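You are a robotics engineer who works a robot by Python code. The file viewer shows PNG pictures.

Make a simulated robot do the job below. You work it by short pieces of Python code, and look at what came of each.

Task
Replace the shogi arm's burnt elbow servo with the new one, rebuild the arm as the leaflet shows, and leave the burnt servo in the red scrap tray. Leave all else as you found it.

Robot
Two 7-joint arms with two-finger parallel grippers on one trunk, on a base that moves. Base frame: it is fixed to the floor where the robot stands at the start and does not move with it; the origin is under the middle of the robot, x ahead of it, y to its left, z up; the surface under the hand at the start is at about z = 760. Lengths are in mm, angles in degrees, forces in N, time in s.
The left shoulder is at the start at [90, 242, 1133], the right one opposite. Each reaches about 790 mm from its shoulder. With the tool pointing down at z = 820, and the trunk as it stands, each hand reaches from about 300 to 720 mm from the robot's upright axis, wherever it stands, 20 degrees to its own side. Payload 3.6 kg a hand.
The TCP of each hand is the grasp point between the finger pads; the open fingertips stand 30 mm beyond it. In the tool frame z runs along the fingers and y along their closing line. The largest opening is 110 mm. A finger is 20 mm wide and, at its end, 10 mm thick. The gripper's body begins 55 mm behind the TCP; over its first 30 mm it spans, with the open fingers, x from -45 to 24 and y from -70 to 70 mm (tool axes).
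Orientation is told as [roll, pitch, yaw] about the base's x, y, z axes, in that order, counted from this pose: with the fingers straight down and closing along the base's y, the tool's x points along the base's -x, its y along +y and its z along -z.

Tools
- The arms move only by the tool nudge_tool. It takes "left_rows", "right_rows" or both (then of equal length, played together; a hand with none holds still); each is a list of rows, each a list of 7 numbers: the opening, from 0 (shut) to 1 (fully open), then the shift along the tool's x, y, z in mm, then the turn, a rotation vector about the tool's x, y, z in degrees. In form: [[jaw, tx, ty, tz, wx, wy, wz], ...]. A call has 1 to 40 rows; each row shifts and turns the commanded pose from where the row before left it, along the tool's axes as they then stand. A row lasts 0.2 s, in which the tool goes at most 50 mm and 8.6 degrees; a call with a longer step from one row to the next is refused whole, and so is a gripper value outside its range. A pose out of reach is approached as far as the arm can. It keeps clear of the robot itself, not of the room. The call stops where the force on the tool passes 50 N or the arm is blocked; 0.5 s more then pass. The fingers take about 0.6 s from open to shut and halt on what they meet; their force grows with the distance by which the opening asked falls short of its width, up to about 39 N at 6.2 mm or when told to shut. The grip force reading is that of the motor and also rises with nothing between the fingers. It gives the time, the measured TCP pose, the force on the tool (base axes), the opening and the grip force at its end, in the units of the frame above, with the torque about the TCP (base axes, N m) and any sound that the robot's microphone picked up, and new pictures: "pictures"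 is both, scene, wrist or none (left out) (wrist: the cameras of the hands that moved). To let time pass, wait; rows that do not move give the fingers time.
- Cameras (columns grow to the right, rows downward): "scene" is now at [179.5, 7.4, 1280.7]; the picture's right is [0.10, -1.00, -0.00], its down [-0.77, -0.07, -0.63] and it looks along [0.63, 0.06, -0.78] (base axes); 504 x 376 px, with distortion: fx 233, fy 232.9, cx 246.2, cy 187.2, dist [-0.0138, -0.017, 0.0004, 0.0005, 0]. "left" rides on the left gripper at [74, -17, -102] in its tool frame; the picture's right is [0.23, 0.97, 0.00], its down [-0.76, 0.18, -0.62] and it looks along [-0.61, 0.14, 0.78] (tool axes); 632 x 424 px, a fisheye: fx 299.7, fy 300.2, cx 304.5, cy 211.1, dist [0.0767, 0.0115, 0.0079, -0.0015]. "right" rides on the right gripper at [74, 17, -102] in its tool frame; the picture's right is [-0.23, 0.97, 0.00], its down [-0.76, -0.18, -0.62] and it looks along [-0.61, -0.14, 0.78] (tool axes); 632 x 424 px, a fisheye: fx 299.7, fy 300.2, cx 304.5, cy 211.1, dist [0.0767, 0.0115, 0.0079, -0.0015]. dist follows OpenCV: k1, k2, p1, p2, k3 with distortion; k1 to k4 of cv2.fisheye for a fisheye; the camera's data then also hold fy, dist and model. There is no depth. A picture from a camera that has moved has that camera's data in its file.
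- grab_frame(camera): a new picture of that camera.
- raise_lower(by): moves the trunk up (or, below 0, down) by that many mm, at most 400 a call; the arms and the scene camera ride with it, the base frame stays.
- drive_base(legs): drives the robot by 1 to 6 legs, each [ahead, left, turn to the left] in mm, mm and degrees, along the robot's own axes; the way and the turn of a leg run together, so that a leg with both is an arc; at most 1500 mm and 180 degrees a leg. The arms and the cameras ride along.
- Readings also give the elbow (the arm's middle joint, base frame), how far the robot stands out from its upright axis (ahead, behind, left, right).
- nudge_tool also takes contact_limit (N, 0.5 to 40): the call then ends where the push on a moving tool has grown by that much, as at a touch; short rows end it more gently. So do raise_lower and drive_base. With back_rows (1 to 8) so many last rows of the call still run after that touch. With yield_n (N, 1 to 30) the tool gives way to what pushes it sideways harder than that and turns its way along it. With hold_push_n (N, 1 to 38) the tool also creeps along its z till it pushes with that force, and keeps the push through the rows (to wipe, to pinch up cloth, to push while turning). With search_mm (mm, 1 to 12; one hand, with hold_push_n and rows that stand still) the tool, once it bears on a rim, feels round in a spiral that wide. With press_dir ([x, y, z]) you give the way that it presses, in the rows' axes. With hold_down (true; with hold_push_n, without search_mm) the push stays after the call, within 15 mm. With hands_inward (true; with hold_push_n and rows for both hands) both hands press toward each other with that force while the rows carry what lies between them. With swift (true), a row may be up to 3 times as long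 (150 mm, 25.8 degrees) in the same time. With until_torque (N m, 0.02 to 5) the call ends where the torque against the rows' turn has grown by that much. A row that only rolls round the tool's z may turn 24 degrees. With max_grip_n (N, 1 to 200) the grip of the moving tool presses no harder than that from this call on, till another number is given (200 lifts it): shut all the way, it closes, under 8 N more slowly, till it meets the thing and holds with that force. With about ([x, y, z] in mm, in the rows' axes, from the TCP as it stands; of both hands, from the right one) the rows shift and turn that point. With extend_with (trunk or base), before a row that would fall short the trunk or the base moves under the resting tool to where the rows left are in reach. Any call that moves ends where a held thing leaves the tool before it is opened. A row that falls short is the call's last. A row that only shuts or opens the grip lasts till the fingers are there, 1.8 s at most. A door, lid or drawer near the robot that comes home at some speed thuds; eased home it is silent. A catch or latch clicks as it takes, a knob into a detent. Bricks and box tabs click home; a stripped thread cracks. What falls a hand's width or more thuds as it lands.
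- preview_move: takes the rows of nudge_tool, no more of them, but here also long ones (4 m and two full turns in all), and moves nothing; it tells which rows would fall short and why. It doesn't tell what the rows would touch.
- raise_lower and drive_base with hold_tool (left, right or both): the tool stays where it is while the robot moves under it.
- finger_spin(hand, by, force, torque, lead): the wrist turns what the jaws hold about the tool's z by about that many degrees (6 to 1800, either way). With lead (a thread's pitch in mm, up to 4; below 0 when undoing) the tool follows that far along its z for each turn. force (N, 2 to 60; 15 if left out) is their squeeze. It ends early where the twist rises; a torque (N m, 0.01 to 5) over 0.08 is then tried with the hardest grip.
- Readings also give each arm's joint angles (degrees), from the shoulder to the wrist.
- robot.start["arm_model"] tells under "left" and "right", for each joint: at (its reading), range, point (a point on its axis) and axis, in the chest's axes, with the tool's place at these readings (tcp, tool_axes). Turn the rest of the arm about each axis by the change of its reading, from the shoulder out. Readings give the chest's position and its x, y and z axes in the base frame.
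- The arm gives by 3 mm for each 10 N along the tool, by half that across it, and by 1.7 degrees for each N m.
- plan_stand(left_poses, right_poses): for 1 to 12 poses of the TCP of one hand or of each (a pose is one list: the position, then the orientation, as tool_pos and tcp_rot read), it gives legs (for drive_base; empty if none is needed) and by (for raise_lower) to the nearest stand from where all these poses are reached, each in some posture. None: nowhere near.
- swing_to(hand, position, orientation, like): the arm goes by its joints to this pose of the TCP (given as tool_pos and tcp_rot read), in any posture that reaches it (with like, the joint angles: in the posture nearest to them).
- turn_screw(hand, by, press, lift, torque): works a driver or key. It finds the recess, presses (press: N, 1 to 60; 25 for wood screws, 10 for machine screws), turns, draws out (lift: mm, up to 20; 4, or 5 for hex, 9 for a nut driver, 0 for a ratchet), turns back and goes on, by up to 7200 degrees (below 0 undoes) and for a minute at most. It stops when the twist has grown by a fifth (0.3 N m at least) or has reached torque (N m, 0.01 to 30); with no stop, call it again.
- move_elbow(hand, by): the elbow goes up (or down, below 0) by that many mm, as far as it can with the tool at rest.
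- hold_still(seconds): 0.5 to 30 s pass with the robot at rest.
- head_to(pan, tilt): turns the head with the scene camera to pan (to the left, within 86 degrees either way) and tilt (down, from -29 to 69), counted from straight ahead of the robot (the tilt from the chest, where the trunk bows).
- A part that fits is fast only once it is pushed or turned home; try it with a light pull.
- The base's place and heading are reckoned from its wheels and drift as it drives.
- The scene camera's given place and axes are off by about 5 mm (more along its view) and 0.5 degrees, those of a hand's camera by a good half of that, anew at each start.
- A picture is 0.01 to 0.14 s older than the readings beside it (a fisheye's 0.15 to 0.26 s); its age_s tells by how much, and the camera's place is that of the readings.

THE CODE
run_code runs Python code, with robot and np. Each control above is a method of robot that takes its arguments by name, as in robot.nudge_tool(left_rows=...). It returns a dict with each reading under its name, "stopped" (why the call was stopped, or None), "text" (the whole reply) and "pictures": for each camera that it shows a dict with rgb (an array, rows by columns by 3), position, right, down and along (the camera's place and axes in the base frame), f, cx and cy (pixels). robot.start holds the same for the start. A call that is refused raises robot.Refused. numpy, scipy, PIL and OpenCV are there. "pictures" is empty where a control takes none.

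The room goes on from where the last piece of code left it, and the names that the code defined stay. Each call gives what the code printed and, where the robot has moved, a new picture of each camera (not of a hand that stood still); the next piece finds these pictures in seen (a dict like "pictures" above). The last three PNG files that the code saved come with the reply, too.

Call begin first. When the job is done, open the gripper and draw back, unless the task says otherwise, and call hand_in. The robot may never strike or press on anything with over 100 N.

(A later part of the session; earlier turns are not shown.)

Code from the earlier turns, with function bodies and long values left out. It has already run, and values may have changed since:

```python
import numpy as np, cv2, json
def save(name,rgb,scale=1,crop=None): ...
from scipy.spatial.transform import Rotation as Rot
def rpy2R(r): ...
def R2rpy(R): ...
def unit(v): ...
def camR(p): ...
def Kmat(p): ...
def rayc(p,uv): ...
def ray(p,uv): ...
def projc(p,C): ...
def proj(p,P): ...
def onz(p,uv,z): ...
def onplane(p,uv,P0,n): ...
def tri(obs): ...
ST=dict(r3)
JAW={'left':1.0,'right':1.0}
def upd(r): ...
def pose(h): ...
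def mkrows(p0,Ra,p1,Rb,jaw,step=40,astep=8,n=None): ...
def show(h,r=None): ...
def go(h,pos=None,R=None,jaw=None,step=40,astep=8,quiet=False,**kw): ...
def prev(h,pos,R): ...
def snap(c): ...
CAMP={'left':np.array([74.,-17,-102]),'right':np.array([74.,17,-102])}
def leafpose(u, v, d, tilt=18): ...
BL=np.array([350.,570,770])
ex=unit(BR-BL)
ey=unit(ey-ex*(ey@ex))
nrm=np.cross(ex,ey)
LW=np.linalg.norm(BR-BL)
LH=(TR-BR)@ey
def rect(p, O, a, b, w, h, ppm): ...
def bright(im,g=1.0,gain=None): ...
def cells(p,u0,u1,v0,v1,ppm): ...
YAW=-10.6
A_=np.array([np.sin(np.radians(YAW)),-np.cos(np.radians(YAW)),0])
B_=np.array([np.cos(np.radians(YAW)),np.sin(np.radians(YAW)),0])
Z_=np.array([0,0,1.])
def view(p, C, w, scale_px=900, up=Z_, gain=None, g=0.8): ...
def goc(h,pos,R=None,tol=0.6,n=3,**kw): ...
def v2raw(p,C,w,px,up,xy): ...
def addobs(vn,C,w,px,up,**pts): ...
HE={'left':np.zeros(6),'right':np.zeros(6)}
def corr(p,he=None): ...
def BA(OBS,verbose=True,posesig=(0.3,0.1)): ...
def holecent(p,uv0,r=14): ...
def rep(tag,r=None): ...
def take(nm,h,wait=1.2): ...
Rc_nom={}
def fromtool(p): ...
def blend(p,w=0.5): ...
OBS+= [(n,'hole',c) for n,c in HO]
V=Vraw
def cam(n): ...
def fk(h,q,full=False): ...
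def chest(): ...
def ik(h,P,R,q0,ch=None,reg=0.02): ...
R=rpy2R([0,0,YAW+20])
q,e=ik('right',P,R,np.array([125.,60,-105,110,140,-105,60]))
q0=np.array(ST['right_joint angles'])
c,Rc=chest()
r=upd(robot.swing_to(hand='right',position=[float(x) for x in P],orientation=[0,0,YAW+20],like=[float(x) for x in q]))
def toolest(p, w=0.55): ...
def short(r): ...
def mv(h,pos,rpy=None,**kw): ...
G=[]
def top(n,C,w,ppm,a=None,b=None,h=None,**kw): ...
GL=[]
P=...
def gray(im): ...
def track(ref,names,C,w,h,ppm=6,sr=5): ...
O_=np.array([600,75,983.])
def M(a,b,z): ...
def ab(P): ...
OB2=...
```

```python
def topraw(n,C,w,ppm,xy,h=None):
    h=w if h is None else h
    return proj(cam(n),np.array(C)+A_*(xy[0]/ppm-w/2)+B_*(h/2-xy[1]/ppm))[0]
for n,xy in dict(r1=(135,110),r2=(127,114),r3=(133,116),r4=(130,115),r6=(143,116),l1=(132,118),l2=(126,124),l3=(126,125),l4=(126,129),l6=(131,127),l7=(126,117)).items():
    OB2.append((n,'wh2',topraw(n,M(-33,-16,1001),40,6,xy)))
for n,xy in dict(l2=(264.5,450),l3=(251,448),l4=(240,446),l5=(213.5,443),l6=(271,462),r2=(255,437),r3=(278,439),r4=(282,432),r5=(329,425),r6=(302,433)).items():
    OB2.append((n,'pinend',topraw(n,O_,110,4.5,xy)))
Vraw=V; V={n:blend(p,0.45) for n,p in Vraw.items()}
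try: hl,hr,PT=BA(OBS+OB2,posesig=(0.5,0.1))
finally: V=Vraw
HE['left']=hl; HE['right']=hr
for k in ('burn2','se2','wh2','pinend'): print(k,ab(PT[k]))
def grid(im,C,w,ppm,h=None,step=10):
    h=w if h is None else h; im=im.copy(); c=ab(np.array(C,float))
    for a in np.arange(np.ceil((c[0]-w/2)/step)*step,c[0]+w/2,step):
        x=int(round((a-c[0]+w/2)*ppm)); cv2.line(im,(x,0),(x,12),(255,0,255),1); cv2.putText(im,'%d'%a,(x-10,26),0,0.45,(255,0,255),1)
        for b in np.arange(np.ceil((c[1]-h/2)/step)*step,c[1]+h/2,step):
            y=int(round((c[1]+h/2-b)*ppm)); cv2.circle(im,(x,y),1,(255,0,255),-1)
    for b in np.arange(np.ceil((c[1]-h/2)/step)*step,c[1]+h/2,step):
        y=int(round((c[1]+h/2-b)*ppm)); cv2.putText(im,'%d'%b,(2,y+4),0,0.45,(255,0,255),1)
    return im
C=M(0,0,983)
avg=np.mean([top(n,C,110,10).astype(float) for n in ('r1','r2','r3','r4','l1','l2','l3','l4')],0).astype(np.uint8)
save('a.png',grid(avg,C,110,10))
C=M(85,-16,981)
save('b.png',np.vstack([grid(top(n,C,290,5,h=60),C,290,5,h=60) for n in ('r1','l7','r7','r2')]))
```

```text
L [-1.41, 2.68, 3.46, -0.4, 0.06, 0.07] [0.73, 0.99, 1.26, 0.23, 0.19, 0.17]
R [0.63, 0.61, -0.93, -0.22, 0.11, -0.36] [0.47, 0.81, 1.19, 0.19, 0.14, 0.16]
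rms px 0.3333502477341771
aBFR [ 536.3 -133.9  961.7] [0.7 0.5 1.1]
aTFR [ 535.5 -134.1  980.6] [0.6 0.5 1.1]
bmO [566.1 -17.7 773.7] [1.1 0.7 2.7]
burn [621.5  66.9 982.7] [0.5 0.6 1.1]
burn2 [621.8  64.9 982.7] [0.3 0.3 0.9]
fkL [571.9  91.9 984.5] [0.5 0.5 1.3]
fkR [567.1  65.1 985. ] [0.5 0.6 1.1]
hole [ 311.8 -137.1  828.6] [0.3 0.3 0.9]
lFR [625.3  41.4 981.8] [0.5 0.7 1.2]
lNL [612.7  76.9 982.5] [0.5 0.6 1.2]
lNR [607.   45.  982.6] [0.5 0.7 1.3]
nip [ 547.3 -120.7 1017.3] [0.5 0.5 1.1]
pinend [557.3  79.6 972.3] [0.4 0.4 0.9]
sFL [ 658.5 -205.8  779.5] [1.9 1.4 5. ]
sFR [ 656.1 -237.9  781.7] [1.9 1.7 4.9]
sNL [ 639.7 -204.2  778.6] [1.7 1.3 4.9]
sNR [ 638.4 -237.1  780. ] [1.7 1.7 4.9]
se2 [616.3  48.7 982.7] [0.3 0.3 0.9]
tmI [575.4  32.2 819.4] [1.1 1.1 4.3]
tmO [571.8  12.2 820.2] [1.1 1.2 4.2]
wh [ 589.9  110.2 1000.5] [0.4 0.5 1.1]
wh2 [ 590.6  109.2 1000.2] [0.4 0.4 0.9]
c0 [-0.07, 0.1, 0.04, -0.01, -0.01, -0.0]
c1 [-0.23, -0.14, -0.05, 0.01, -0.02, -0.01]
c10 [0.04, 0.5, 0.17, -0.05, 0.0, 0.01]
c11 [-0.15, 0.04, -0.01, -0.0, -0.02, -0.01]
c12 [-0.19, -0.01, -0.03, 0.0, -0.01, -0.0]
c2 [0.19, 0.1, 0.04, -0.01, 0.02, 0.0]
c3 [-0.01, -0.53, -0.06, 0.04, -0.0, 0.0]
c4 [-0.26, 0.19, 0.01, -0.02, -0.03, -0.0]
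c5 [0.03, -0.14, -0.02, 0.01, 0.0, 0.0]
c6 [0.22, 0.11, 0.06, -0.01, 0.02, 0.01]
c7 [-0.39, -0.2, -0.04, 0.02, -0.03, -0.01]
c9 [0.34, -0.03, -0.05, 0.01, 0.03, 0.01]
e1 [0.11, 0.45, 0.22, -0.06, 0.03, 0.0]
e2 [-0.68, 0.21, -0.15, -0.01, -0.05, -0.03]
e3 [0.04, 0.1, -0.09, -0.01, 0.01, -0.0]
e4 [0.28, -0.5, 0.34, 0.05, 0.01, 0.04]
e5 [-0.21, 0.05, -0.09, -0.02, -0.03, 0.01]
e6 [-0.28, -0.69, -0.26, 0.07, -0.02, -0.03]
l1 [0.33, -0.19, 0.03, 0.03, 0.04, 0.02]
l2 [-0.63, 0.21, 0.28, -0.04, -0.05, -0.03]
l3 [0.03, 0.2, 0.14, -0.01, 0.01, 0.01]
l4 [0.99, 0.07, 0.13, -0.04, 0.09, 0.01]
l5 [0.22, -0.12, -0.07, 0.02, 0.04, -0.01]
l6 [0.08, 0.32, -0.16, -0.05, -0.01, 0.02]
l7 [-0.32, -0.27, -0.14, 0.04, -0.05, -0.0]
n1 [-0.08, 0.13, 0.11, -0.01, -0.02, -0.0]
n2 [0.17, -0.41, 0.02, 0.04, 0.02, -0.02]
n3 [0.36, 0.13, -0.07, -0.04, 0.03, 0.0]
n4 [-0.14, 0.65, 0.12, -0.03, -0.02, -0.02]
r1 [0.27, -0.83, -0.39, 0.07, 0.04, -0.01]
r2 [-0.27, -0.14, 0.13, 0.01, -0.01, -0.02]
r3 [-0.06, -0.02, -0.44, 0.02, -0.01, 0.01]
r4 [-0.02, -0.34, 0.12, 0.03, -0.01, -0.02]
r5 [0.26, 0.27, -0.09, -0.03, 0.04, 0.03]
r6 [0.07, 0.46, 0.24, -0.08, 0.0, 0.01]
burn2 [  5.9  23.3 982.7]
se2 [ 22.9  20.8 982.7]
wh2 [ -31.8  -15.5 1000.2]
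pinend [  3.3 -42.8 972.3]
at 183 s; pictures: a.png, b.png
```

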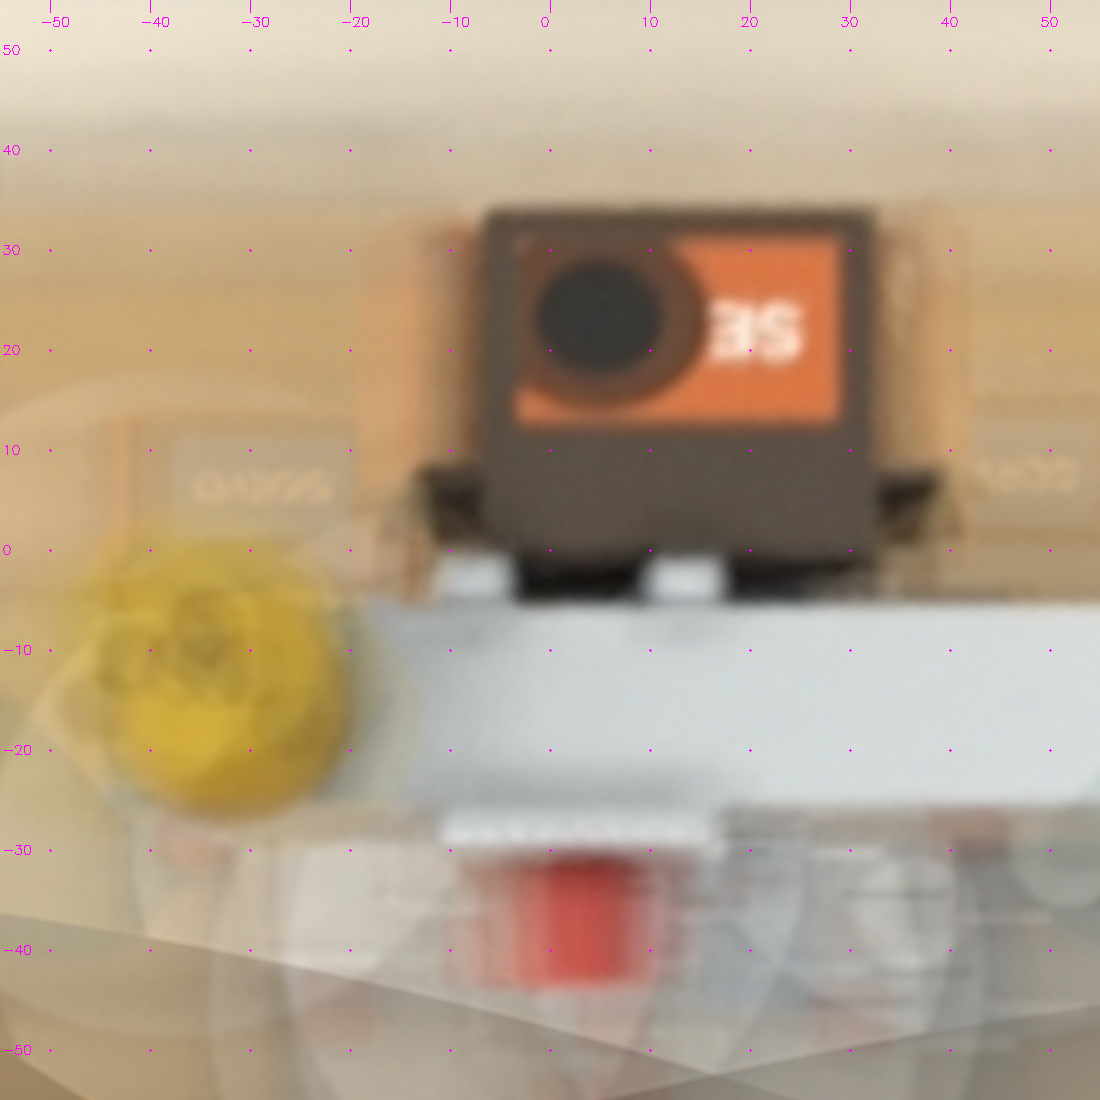

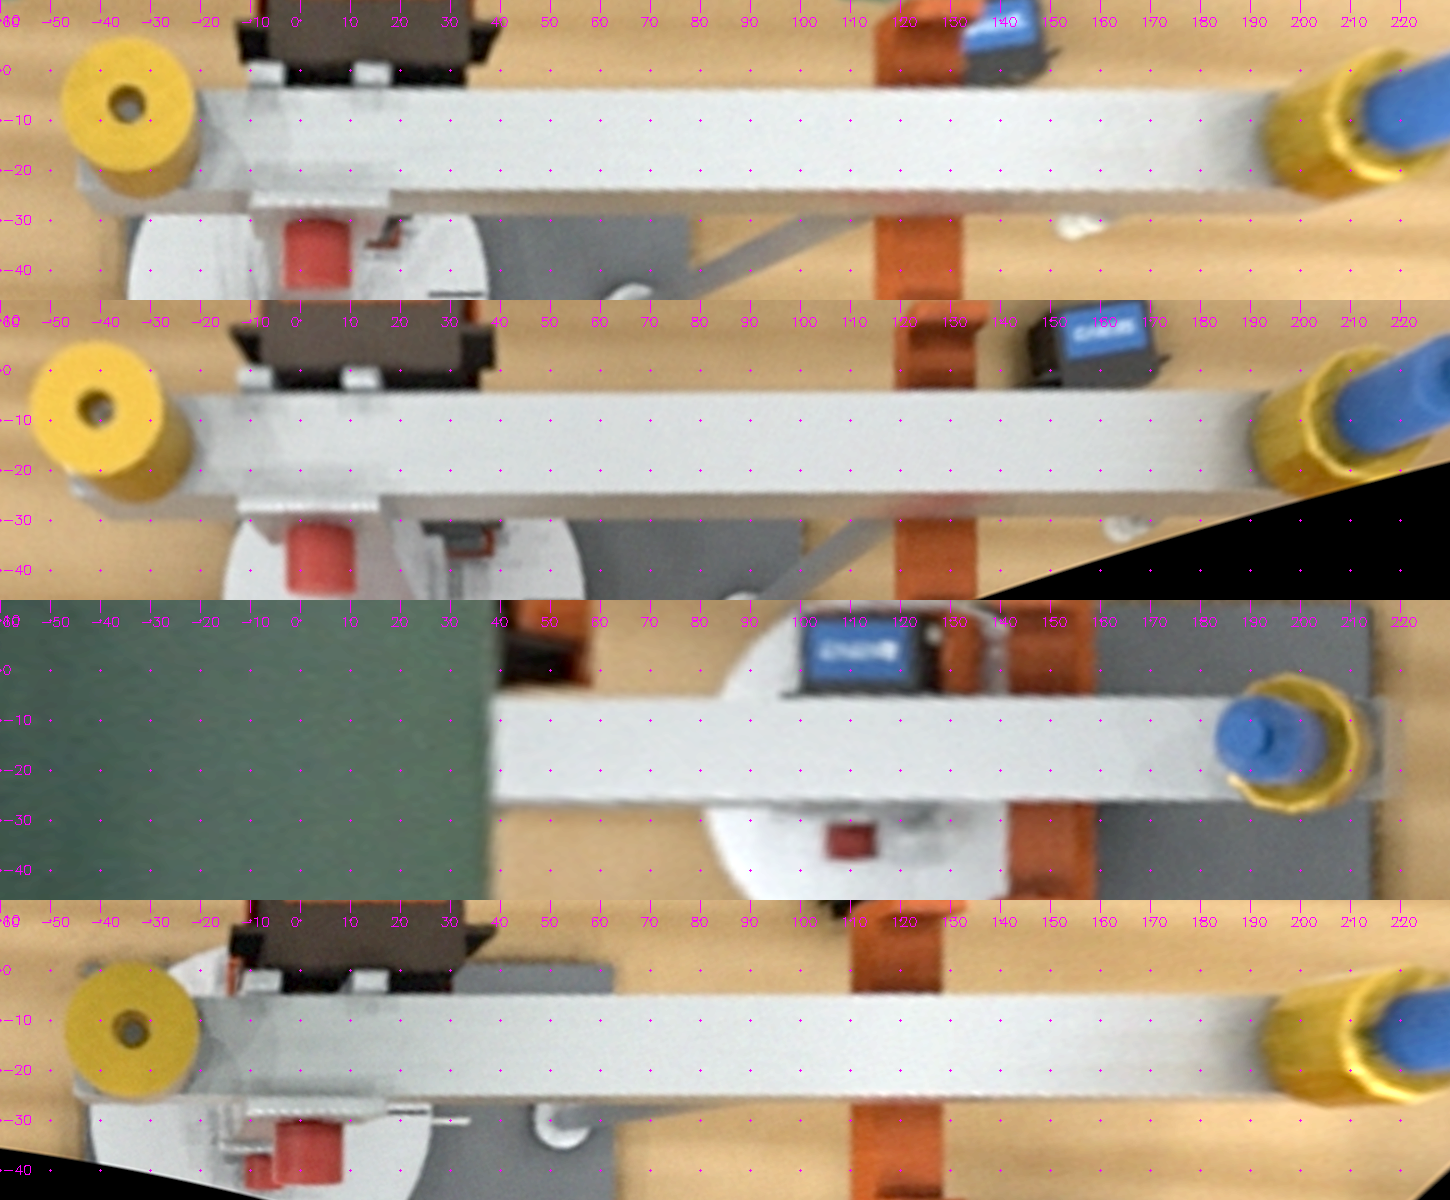

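```python
def est(h,wait=0.8):
    p=take('_'+h,h,wait); return toolest(p)
def rel(h,d=(0,0,0),dR=None,jaw=None,step=40,n=None,still=0,**kw):
    # shift d (base axes) and turn dR (base axes) of the commanded pose
    P,Rm=pose(h)
    if jaw is not None: JAW[h]=jaw
    rows=mkrows(P,Rm,P+np.array(d,float),Rm if dR is None else dR@Rm,JAW[h],step,8,n)+[[float(JAW[h]),0,0,0,0,0,0]]*still
    r=upd(robot.nudge_tool(**{h+'_rows':rows},**kw)); short(r); return r
def settle(h,pos,R,tol=0.5,n=4,**kw):
    for i in range(n+1):
        P,Rm=est(h); d=np.array(pos)-P; rv=Rot.from_matrix(R@Rm.T).as_rotvec(); ea=np.degrees(np.linalg.norm(rv))
        if (np.linalg.norm(d)<tol and ea<0.25) or i==n: break
        g=1.0 if np.linalg.norm(d)>2 else 0.8
        r=rel(h,d*g,Rot.from_rotvec(rv*g).as_matrix(),**kw)
        assert not r['stopped'],r['stopped']
    print(h,'at ABz',ab(P),'rpy',R2rpy(Rm),'F',np.array(ST[h+'_force']),'gap',ST[h+'_finger_gap']); return P,Rm
RY=rpy2R([0,0,-10.55])
mv('left',M(3.2,-42,1070),RY,jaw=30/110)
settle('left',M(3.2,-42,1030),RY); print(ST['left_joint angles'])
mv('right',M(190,-110,1090),[0,0,YAW+80])
mv('right',M(140,-75,1010),[0,-30,YAW+80]); take('o1','right'); take('p1','left')
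save('a.png',view(cam('o1'),M(3,-35,985),110,900,Z_))
save('b.png',view(cam('p1'),M(3,-35,985),110,900,Z_))
```

```text
left at ABz [   2.6  -41.6 1030.7] rpy [ -0.1  -0.4 -10.2] F [ 0.4  0.1 -0.6] gap 30.3
[111.4, -5.6, -89.3, 60.3, 137.4, -116.0, 94.8]
at 196 s; pictures: scene, right, left, a.png, b.png
```

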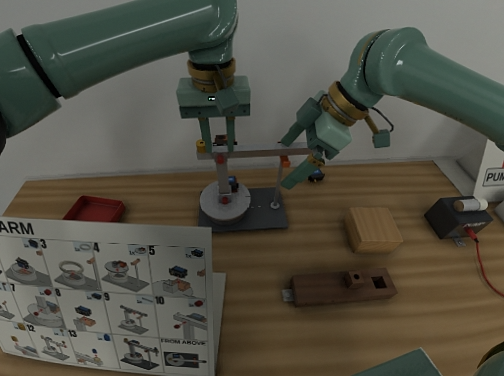

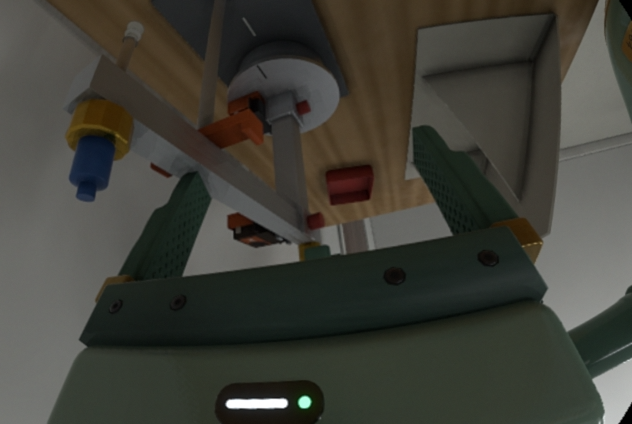

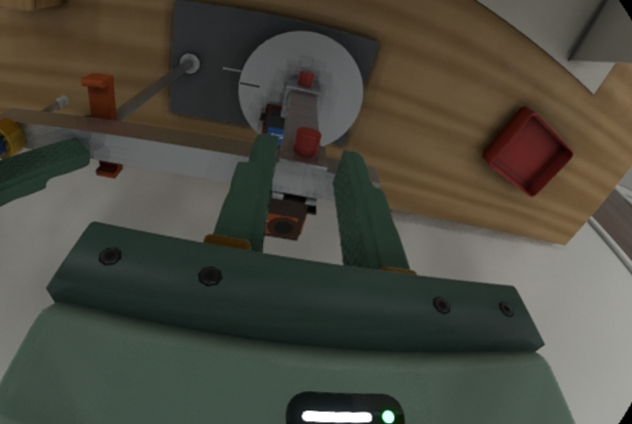

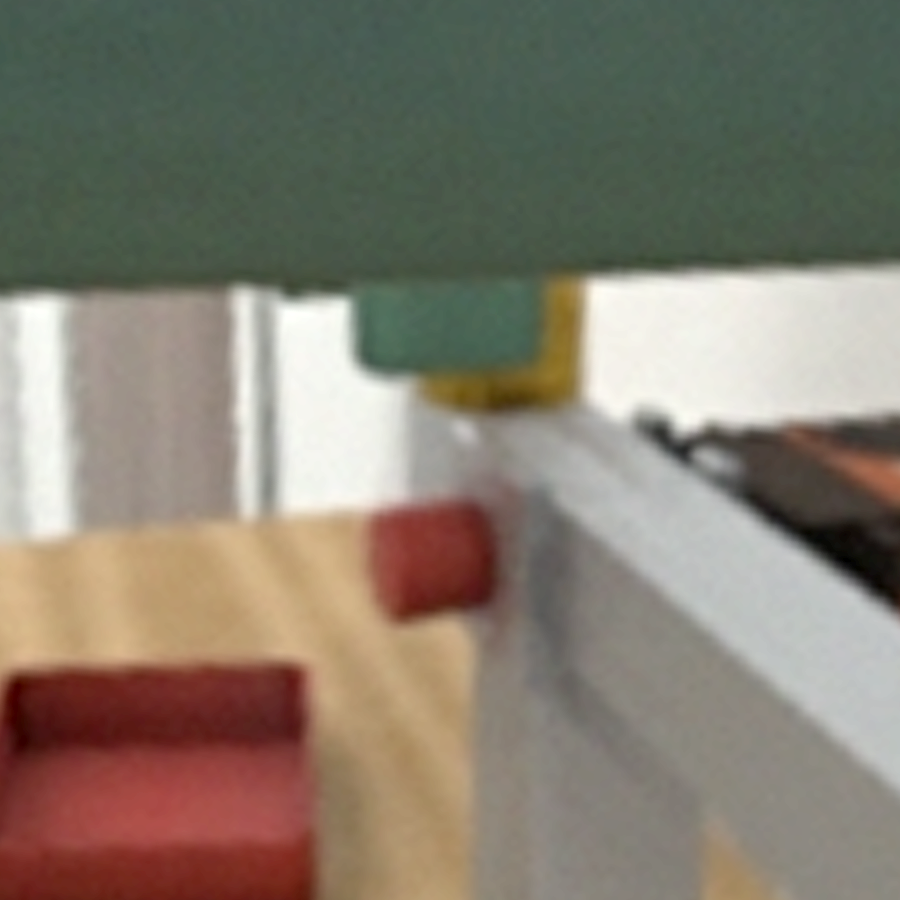

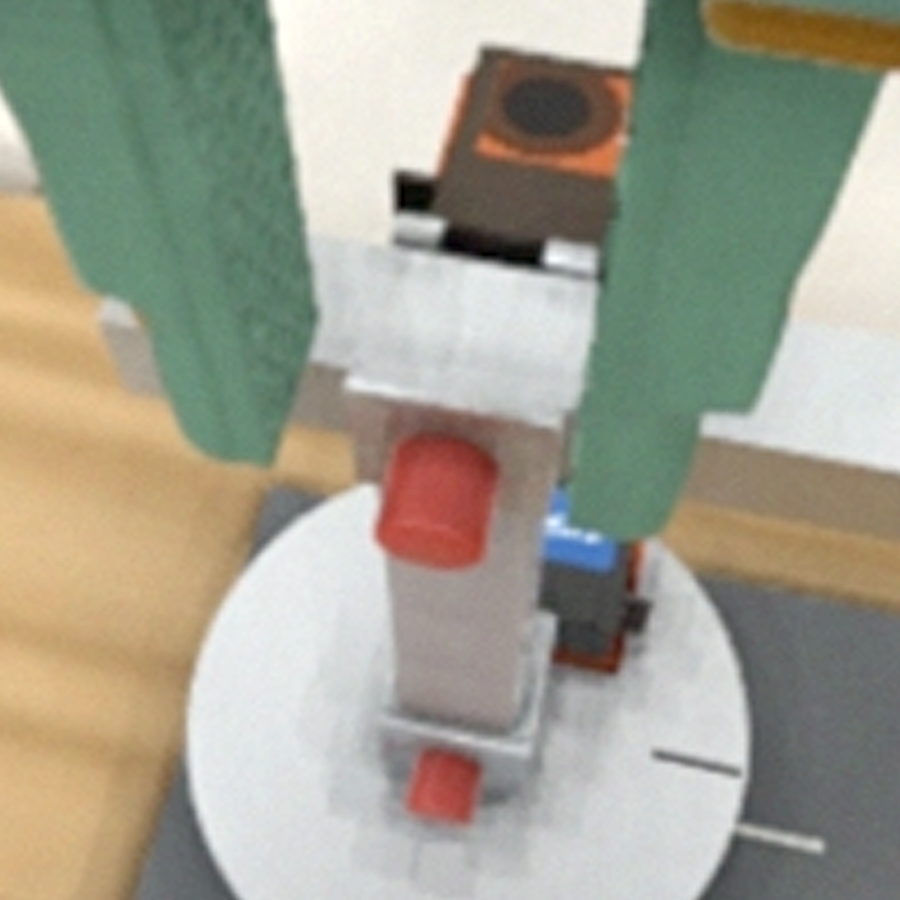

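```python
r=upd(robot.hold_still(seconds=1.0)); show('right',r)
P,Rm=toolest(V['o1'])
for sx in(-10,10):
    for y in (55,65): print(ab(P+Rm@np.array([sx,y,30.])),ab(P+Rm@np.array([sx,-y,30.])))
save('c.png',view(cam('p1'),M(135,-16,985),90,700,Z_))
rel('right',[0,0,50]); show('right')
take('p2','left')
C=M(85,-16,981)
save('b.png',np.vstack([grid(top(n,C,290,5,h=60),C,290,5,h=60) for n in ('l7','p1','p2')]))
```

```text
right t 196.8 pos [ 499.9  -50.8 1011.4] rot [ -0.5 -29.9  69.7] F [-1.9 -0.7  4.7] T [-0.05, -0.22, -0.07] gap 110.0 gf 0.0 | stopped: None
[ 108.7 -125.1  990.5] [127.7 -16.7 991.3]
[ 107.  -134.9  990.4] [129.4  -6.9 991.3]
[ 125.8 -128.   980.5] [144.8 -19.7 981.3]
[ 124.1 -137.9  980.5] [146.5  -9.8 981.4]
right t 197.6 pos [ 501.4  -51.7 1060.6] rot [  0.2 -29.6  69.4] F [-0.2  0.5 -0.3] T [0.0, -0.01, -0.03] gap 110.1 gf 0.1 | stopped: None
at 199 s; pictures: scene, right, c.png, b.png
```

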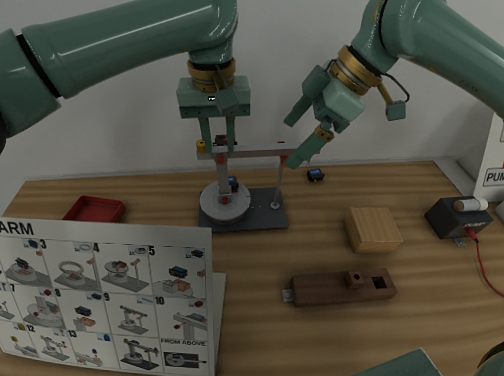

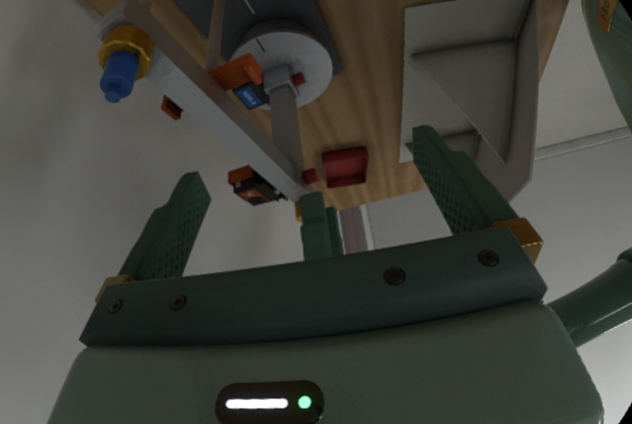

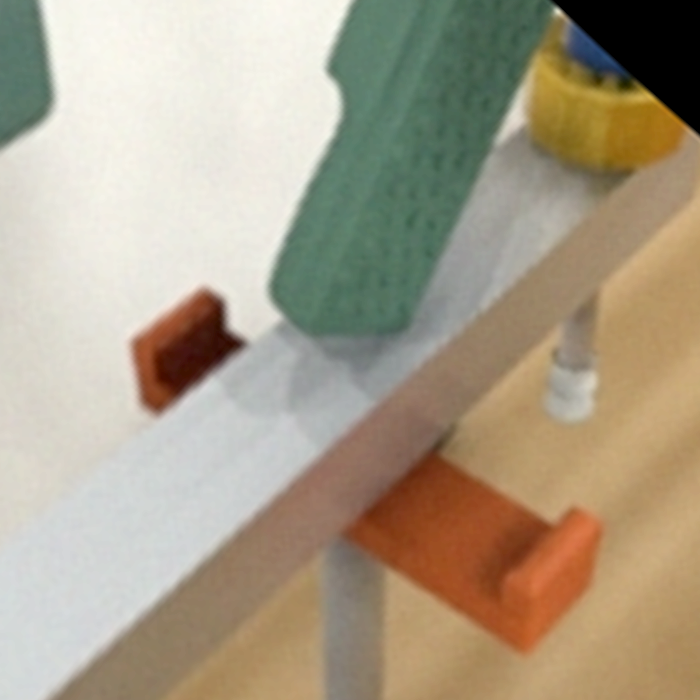

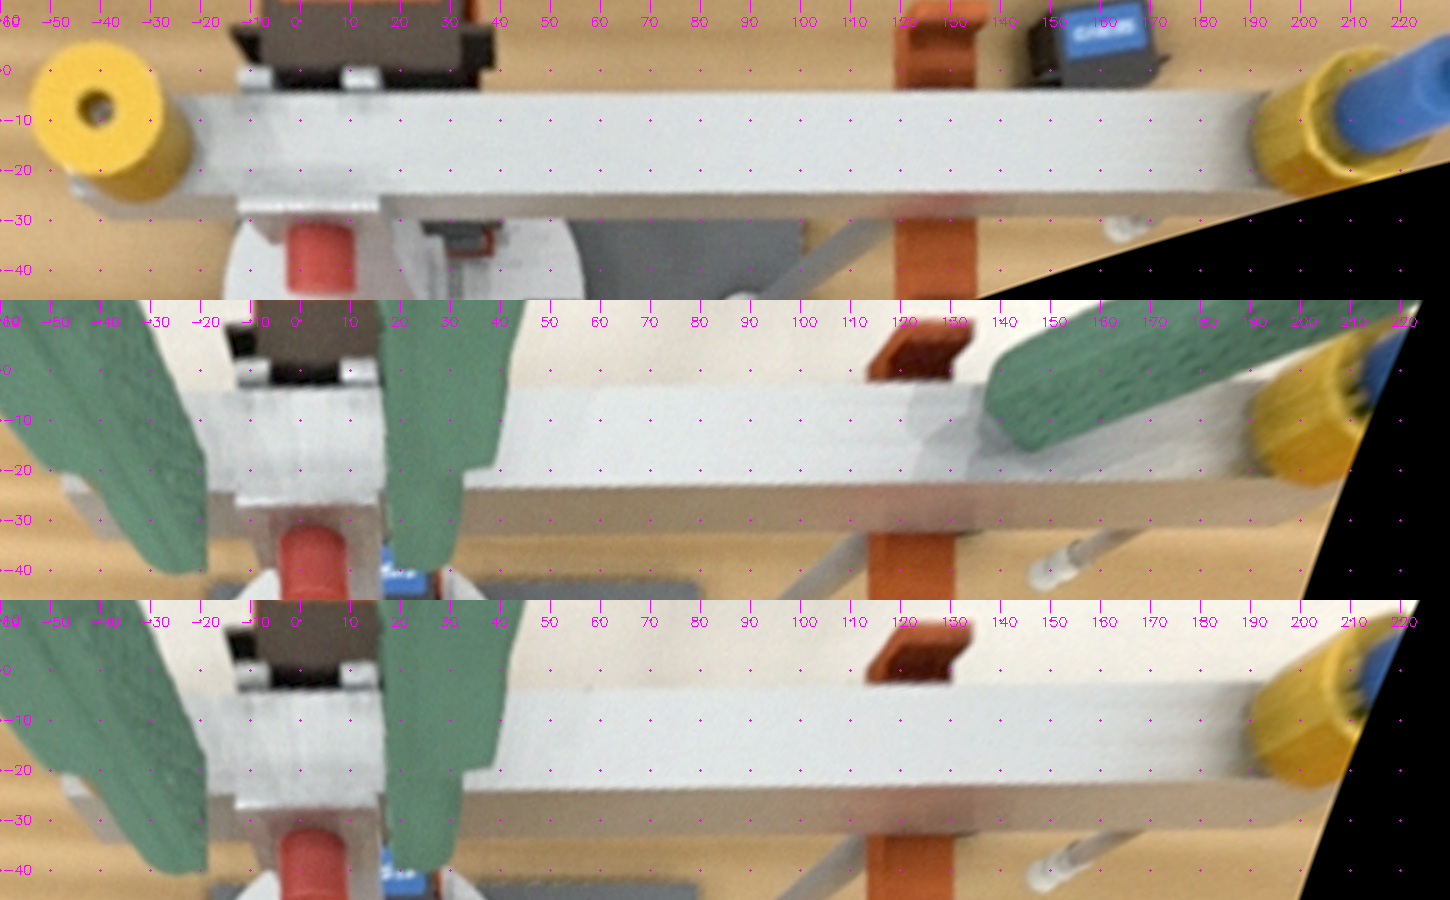

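```python
def boxpts(x,y,z,d=5):
    g=[np.linspace(a,b,max(2,int((b-a)/d)+1)) for a,b in(x,y,z)]
    P=np.stack(np.meshgrid(*g,indexing='ij'),-1).reshape(-1,3)
    m=(np.isin(P[:,0],x))|(np.isin(P[:,1],y))|(np.isin(P[:,2],z)); return P[m]
def handpts(h,gap):
    g=gap/2; L=[]
    for sg in(1,-1):
        L+= [boxpts((-10,10),(g,g+10),(5,30),3)*[1,sg,1], boxpts((-10,10),(g,g+18),(-55,5),5)*[1,sg,1]]
    L+=[boxpts((-45,24),(-72,72),(-85,-55),8),boxpts((-50,50),(-65,65),(-130,-85),12),boxpts((-55,55),(-55,55),(-240,-130),15)]
    cy=CAMP[h][1]; L.append(boxpts((60,115),(cy-25,cy+25),(-145,-88),10))
    return np.vstack(L)
BOX=dict(forearm=((-42,218),(-25.5,-5.5),(962,982)),weight=((-44,-20),(-27.5,-3.5),(982,1001)),nozzle=((190,216),(-29,-2),(926,1018)),
 fork=((-11,17),(-29.5,-1.5),(950,984)),column=((-7,13),(-25.5,-5.5),(820,962)),servo=((-7,33.4),(-1.5,34.5),(962,983)),tabs=((-14,41),(6,9.5),(962,982)),cradle=((-10.5,37),(-1.5,38),(958,975)),
 rest=((134,153),(-52,22),(955,970)),post=((137,149),(-22,-9),(770,955)),turn=((-58,64),(-77,46),(770,860)),plate=((-75,165),(-90,60),(760,778)),
 table=((-1500,1500),(-470,200),(700,768)),wall=((-1500,1500),(135,400),(0,2500)),cube=((315,420),(-185,-85),(760,842)),rack=((130,365),(-290,-215),(760,830)),pump=((520,660),(-160,-40),(760,880)))
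def clear(h,P,R,gap,skip=(),extra=None):
    pts=handpts(h,gap)
    if extra is not None: pts=np.vstack([pts,extra])
    W=P+pts@R.T; d=W-O_; Q=np.stack([d@A_,d@B_,W[:,2]],1); out={}
    for k,b in BOX.items():
        if k in skip: continue
        b=np.array(b); e=np.maximum(b[:,0]-Q,Q-b[:,1]); out[k]=np.min(np.where(e.max(1)<0,e.max(1),np.linalg.norm(np.maximum(e,0),axis=1)))
    d=W-BL; Q=np.stack([d@ex,d@ey,d@nrm],1); e=np.maximum(np.array([-10,0,-12])-Q,Q-np.array([LW+8,LH+8,6])); out['leaflet']=np.min(np.linalg.norm(np.maximum(e,0),axis=1))
    o='left' if h=='right' else 'right'; Po,Ro=pose(o)
    if np.linalg.norm(Po-P)<450:
        from scipy.spatial import cKDTree
        out['other']=cKDTree(Po+handpts(o,ST[o+'_finger_gap'])@Ro.T).query(W)[0].min()
    return out
def pathclear(h,P1,R1,gap=None,skip=(),extra=None):
    P0,Ra=pose(h); rv=Rot.from_matrix(Ra.T@R1).as_rotvec(); g0=ST[h+'_finger_gap']; gap=g0 if gap is None else gap
    n=int(max(np.linalg.norm(P1-P0)/8,np.degrees(np.linalg.norm(rv))/4,1))+1; best={}
    for a in np.linspace(0,1,n+1):
        for g in ({gap,g0} if a<0.6 else {gap}):
            for k,v in clear(h,P0+(P1-P0)*a,Ra@Rot.from_rotvec(rv*a).as_matrix(),g,skip,extra).items(): best[k]=min(best.get(k,1e9),v)
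    return sorted([(round(float(v),1),k) for k,v in best.items()])[:3]
EXTRA={'left':None,'right':None}
def mv(h,pos,rpy=None,margin=8,skip=(),**kw):
    R=pose(h)[1] if rpy is None else (rpy2R(rpy) if np.ndim(rpy)==1 else rpy); pos=np.array(pos,float)
    j=kw.get('jaw'); c=pathclear(h,pos,R,None if j is None else j*110,skip,EXTRA[h])
    assert c[0][0]>=margin,('too close',c)
    P0,Ra=pose(h); rows=mkrows(P0,Ra,pos,R,JAW[h],45,8)
    if len(rows)<=40:
        t=robot.preview_move(**{h+'_rows':rows})['text']
        assert 'every row is in reach' in t,t
    r=go(h,pos,R,quiet=True,**kw); short(r)
    assert not r['stopped'],r['stopped']
    return r
print(ab(np.array([400,-260,830.])),ab(np.array([312,-137,828.])),ab(np.array([400,-500,800.])),ab(np.array([754,85,768.])))
mv('right',M(170,-130,1075),[0,-30,YAW+60])
mv('right',M(115,-130,1005),[0,-35,YAW+55])
print(pathclear('left',M(3.2,-42,992),RY))
settle('left',M(3.2,-42,1016),RY)
r=rel('left',M(3.2,-42,992)-toolest(V['_left'])[0],step=5,contact_limit=3); show('left',r)
take('o2','right'); p=take('p3','left'); print(ab(toolest(p)[0]))
save('a.png',view(cam('o2'),M(3,-35,980),90,900,Z_))
save('b.png',view(cam('p3'),M(3,-35,980),90,900,Z_))
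```

```text
[ 366.1 -135.   830. ] [ 261.4 -244.1  828. ] [602.  -90.8 800. ] [-38.2 149.5 768. ]
[(2.4, 'fork'), (4.0, 'weight'), (6.2, 'forearm')]
left at ABz [   3.2  -40.5 1016.5] rpy [ -0.1  -0.4 -10.2] F [ 0.5  0.1 -0.8] gap 30.3
left t 208.2 pos [558.8  80.  992.2] rot [  0.   -0.4 -10.2] F [ 0.1  0.6 -0.7] T [-0.02, 0.02, -0.03] gap 30.3 gf 0.1 | stopped: None
   > left joints allow a turn about the tool's z of: [290.0, -100.0]
[  3.3 -40.9 991.9]
at 211 s; pictures: scene, right, left, a.png, b.png
```

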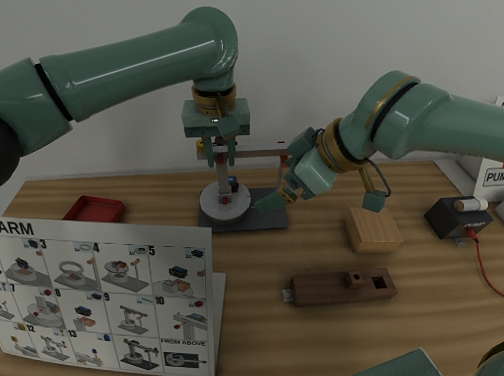

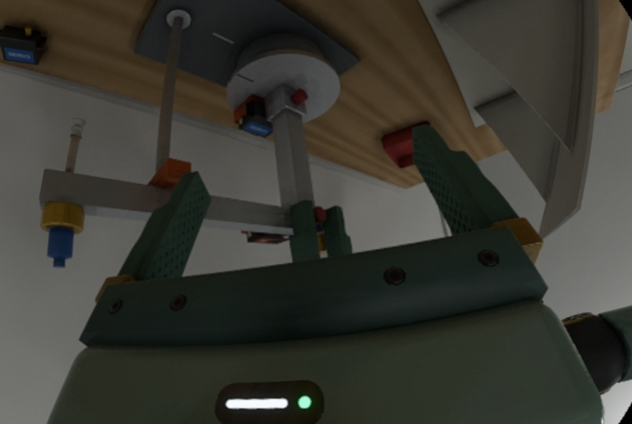

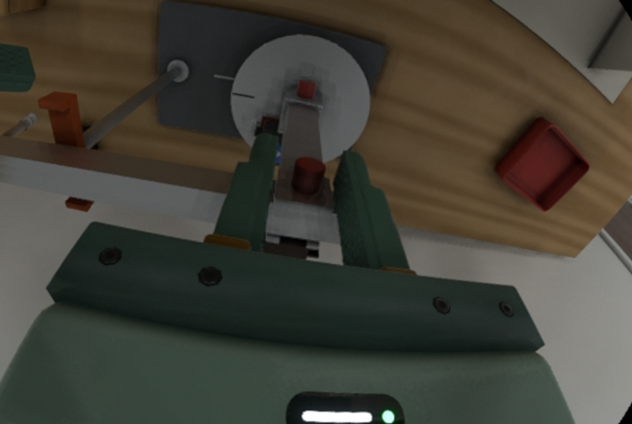

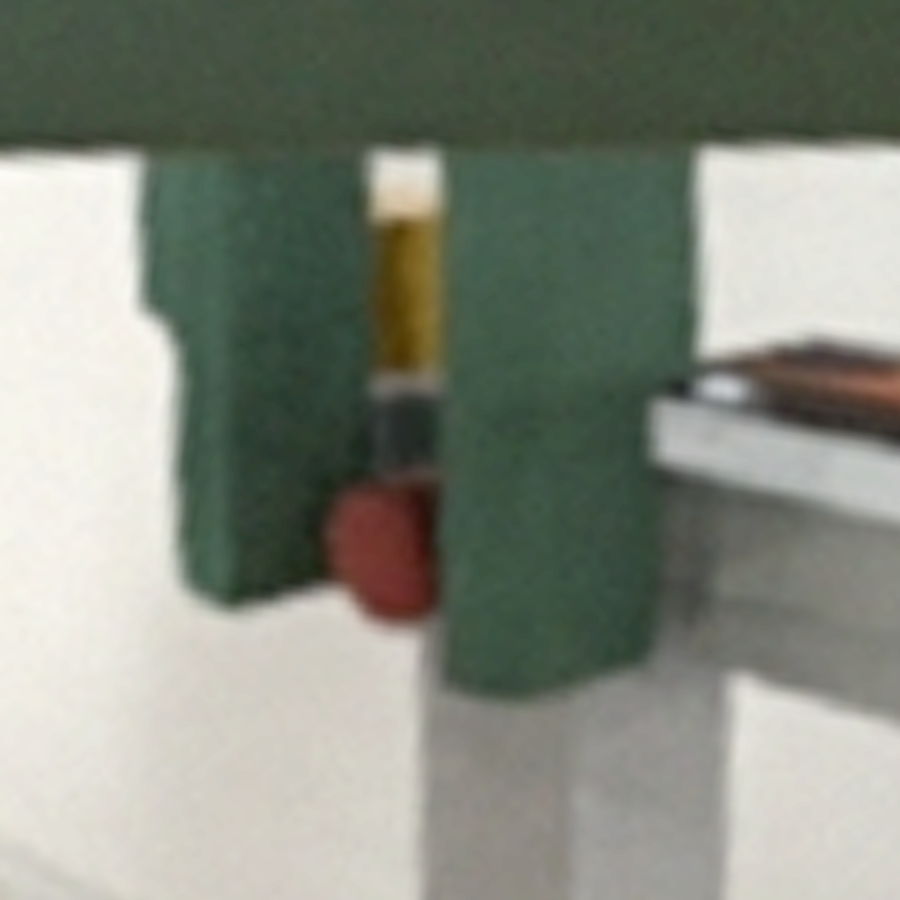

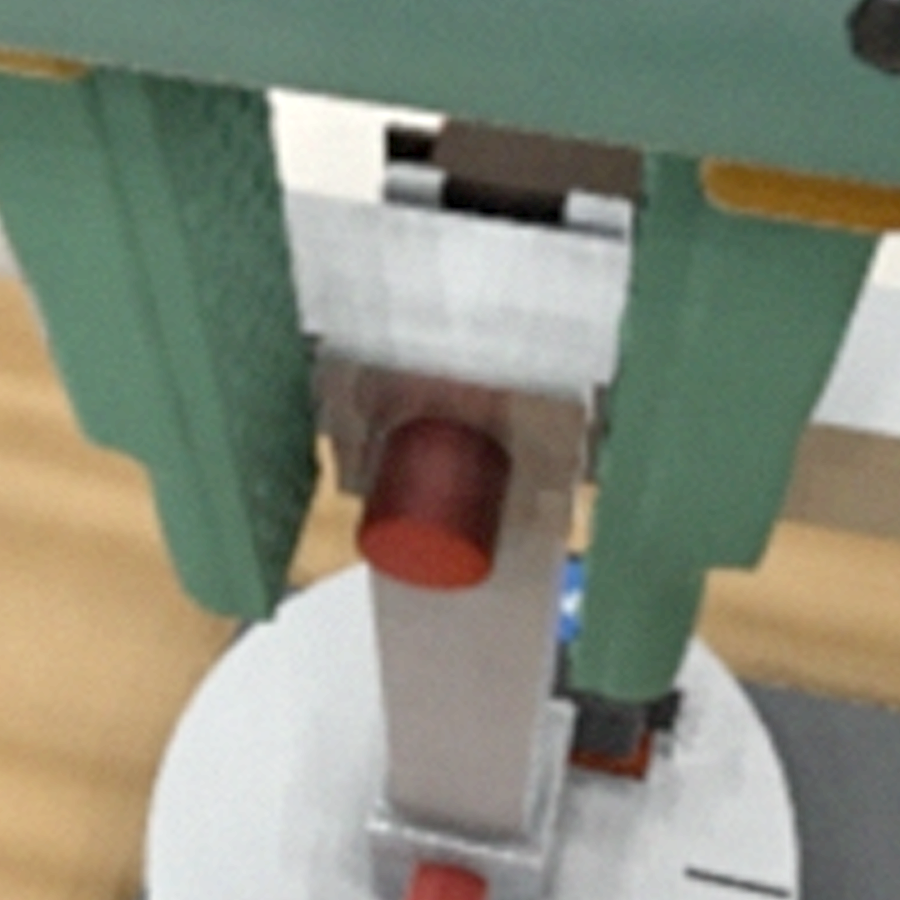

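```python
def vproj(p,C,w,px,up,P):
    d=unit(C-p['position']); r_=unit(np.cross(d,up)); u_=np.cross(r_,d); D=np.linalg.norm(C-p['position'])
    Q=np.asarray(P,float).reshape(-1,3)-p['position']; t=D/(Q@d)
    return np.stack([((Q@r_)*t/w+0.5)*px,(0.5-(Q@u_)*t/w)*px],1)
def overlay(p,C,w,px,up,lines,gain=None,g=0.8):
    im=view(p,C,w,px,up,gain,g).copy()
    for pts,col in lines:
        uv=vproj(p,C,w,px,up,pts); cv2.polylines(im,[np.round(uv*16).astype(np.int32)],False,col,1,cv2.LINE_AA,4)
    return im
def fingerlines(P,Rm,gap,col=(255,255,0)):
    return [(P+np.array([[10,sg*gap/2,-30],[10,sg*gap/2,30],[-10,sg*gap/2,30],[-10,sg*gap/2,-30]])@Rm.T,col) for sg in(1,-1)]
def circ(C,u,v,r,col=(0,255,255)):
    t=np.linspace(0,2*np.pi,40)[:,None]; return (C+r*np.cos(t)*u+r*np.sin(t)*v,col)
PINL=[circ(M(3.2,-43,972.3),A_,Z_,7),circ(M(3.2,-29.8,972.3),A_,Z_,7)]
P,Rm=toolest(V['p3'])
save('a.png',overlay(cam('o2'),M(3,-35,980),70,900,Z_,fingerlines(P,Rm,30.3)+PINL))
save('b.png',overlay(cam('p3'),M(3,-35,975),70,900,Z_,fingerlines(P,Rm,30.3)+PINL))
```

```text
at 211 s; pictures: a.png, b.png
```

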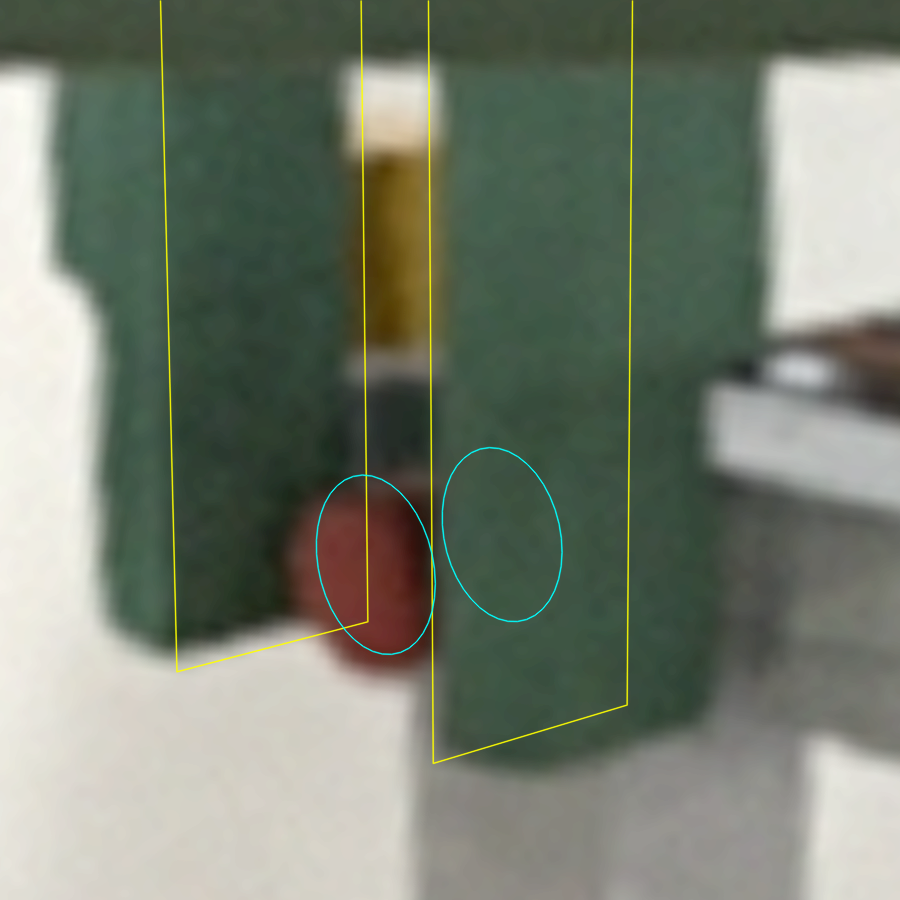

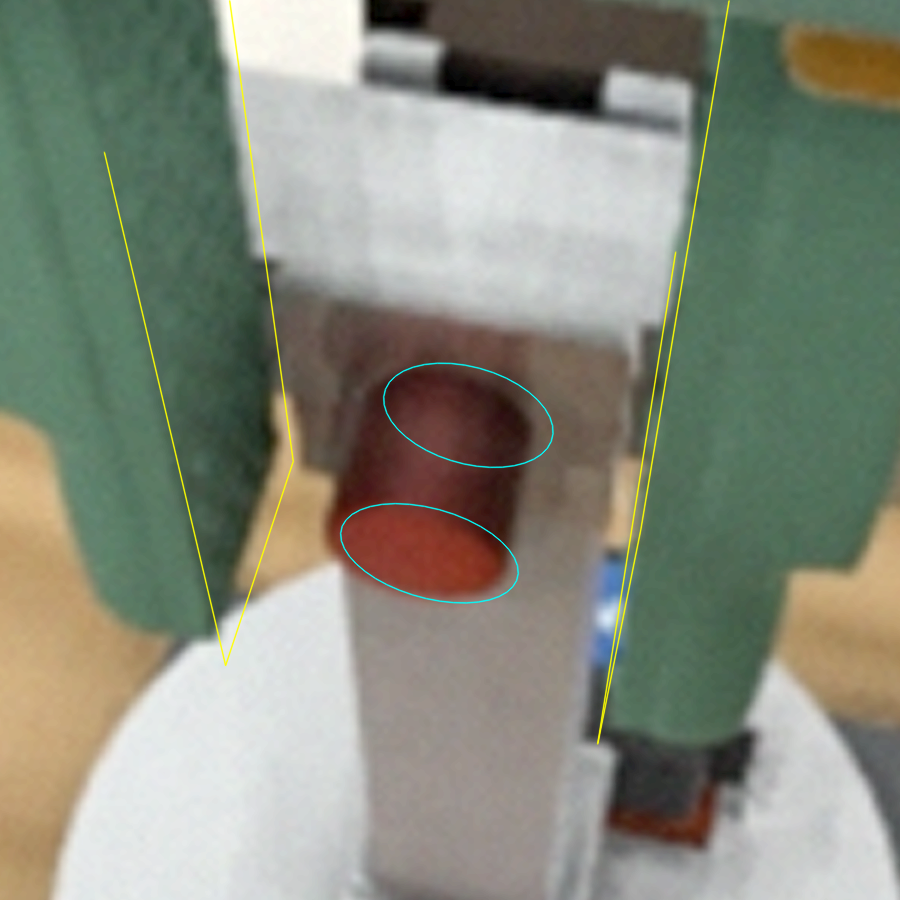

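```python
def toolcam(h,p):
    # the picture with the camera placed in the tool frame
    q=dict(p); q['position']=CAMP[h].copy(); Rn=Rc_nom[h]; q['right'],q['down'],q['along']=Rn[:,0],Rn[:,1],Rn[:,2]
    return corr(q,HE[h])
def redmask(im):
    x=im.astype(np.float32); return np.clip(((x[...,0]-x[...,1])/(x.sum(2)+20)-0.10)/0.08,0,1)
def pin_y(p,zc=19.6,x0=-8,x1=0):
    q=toolcam('left',p); im=rect(q,np.array([x1,12.,zc]),np.array([0,-1.,0]),np.array([-1.,0,0]),24,x1-x0,10)
    m=redmask(im).mean(0); xs=np.where(m>0.5)[0]
    return 12-(xs[0]+xs[-1])/20,(xs[-1]-xs[0])/10
print(pin_y(V['p3']))
rel('left',-1.1*A_); p=take('p4','left'); print(pin_y(p),ab(toolest(p)[0]),ST['left_force'])
P,Rm=toolest(p)
save('b.png',overlay(cam('p4'),M(3,-35,975),70,900,Z_,fingerlines(P,Rm,30.3)+PINL))
```

```text
(np.float64(1.5500000000000007), np.float64(13.3))
(np.float64(0.8000000000000007), np.float64(13.4)) [  1.4 -41.  991.6] [0.2, 0.3, -0.1]
at 212 s; pictures: scene, b.png
```

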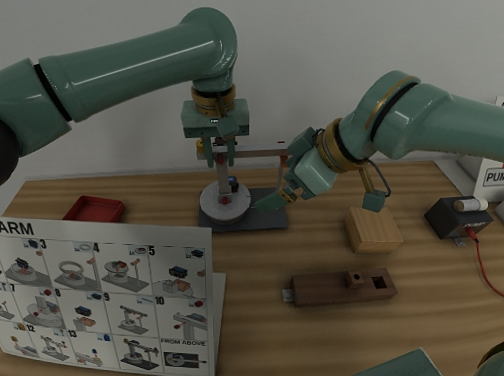

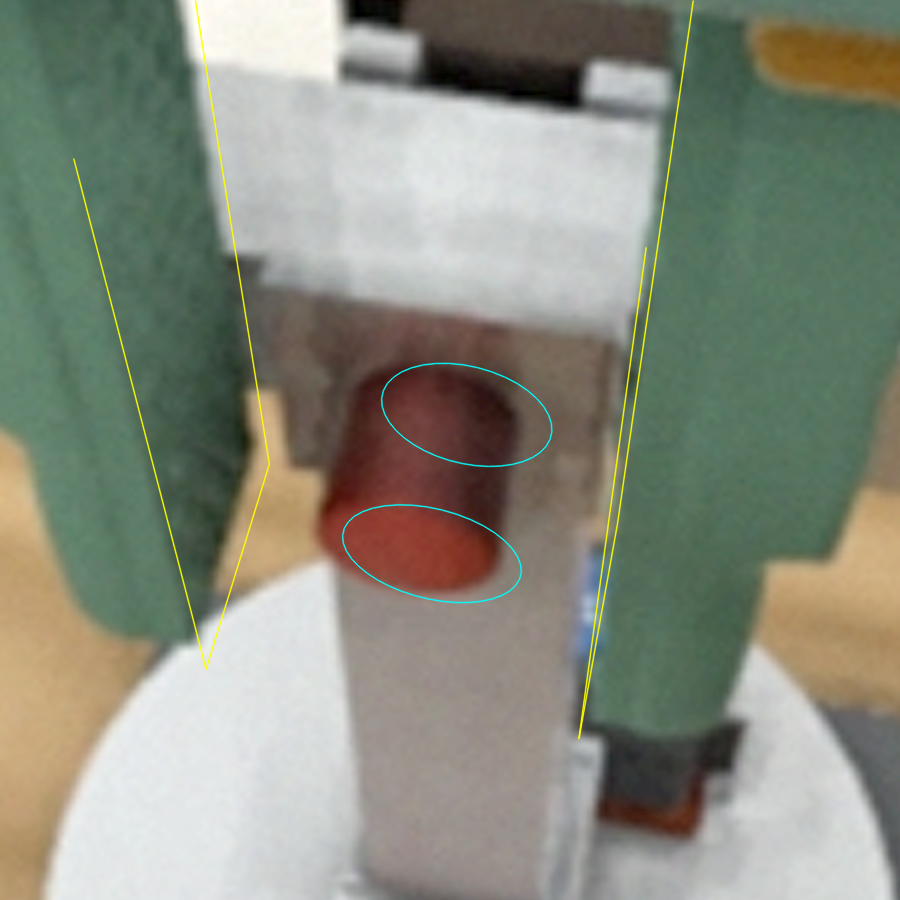

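```python
rel('left',-0.7*A_); p=take('p5','left'); print(pin_y(p),ab(toolest(p)[0]),ST['left_force'])
r=upd(robot.hold_still(seconds=2)); F0=np.array(ST['left_force']); T0=np.array(ST['left_torque']); print('free',F0,T0)
r=rel('left',jaw=0,still=6,max_grip_n=7); show('left',r)
r=rel('left',jaw=0,still=4,max_grip_n=30); show('left',r)
r=upd(robot.hold_still(seconds=2)); show('left',r)
p=take('p6','left'); PIN0=toolest(p); print(ab(PIN0[0]),R2rpy(PIN0[1])); take('o3','right')
save('a.png',view(cam('o3'),M(3,-35,980),90,900,Z_))
save('b.png',view(cam('p6'),M(3,-35,980),90,900,Z_))
```

```text
(np.float64(-0.3000000000000007), np.float64(13.6)) [  1.3 -41.8 992.1] [0.1, -0.2, -1.1]
free [-0.3  0.4  0.7] [0. 0. 0.]
left t 218.8 pos [559.   81.2 991.4] rot [ -0.1  -0.1 -10.2] F [-0.5 -0.2 -0.2] T [0.01, -0.02, -0.02] gap 14.2 gf 4.5 | stopped: None
   > left joints allow a turn about the tool's z of: [290.0, -100.0]
left t 219.9 pos [558.7  81.2 991.5] rot [ -0.1  -0.1 -10.2] F [-0.2  0.1 -0.4] T [0.02, 0.02, 0.0] gap 13.6 gf 26.9 | stopped: None
   > left joints allow a turn about the tool's z of: [290.0, -100.0]
left t 221.9 pos [558.7  81.2 991.5] rot [ -0.1  -0.1 -10.2] F [0.3 0.  0.7] T [0.02, 0.03, 0.01] gap 13.6 gf 26.5 | stopped: None
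[  1.2 -42.7 991.4] [ -0.1  -0.  -10.2]
at 224 s; pictures: scene, left, a.png, b.png
```

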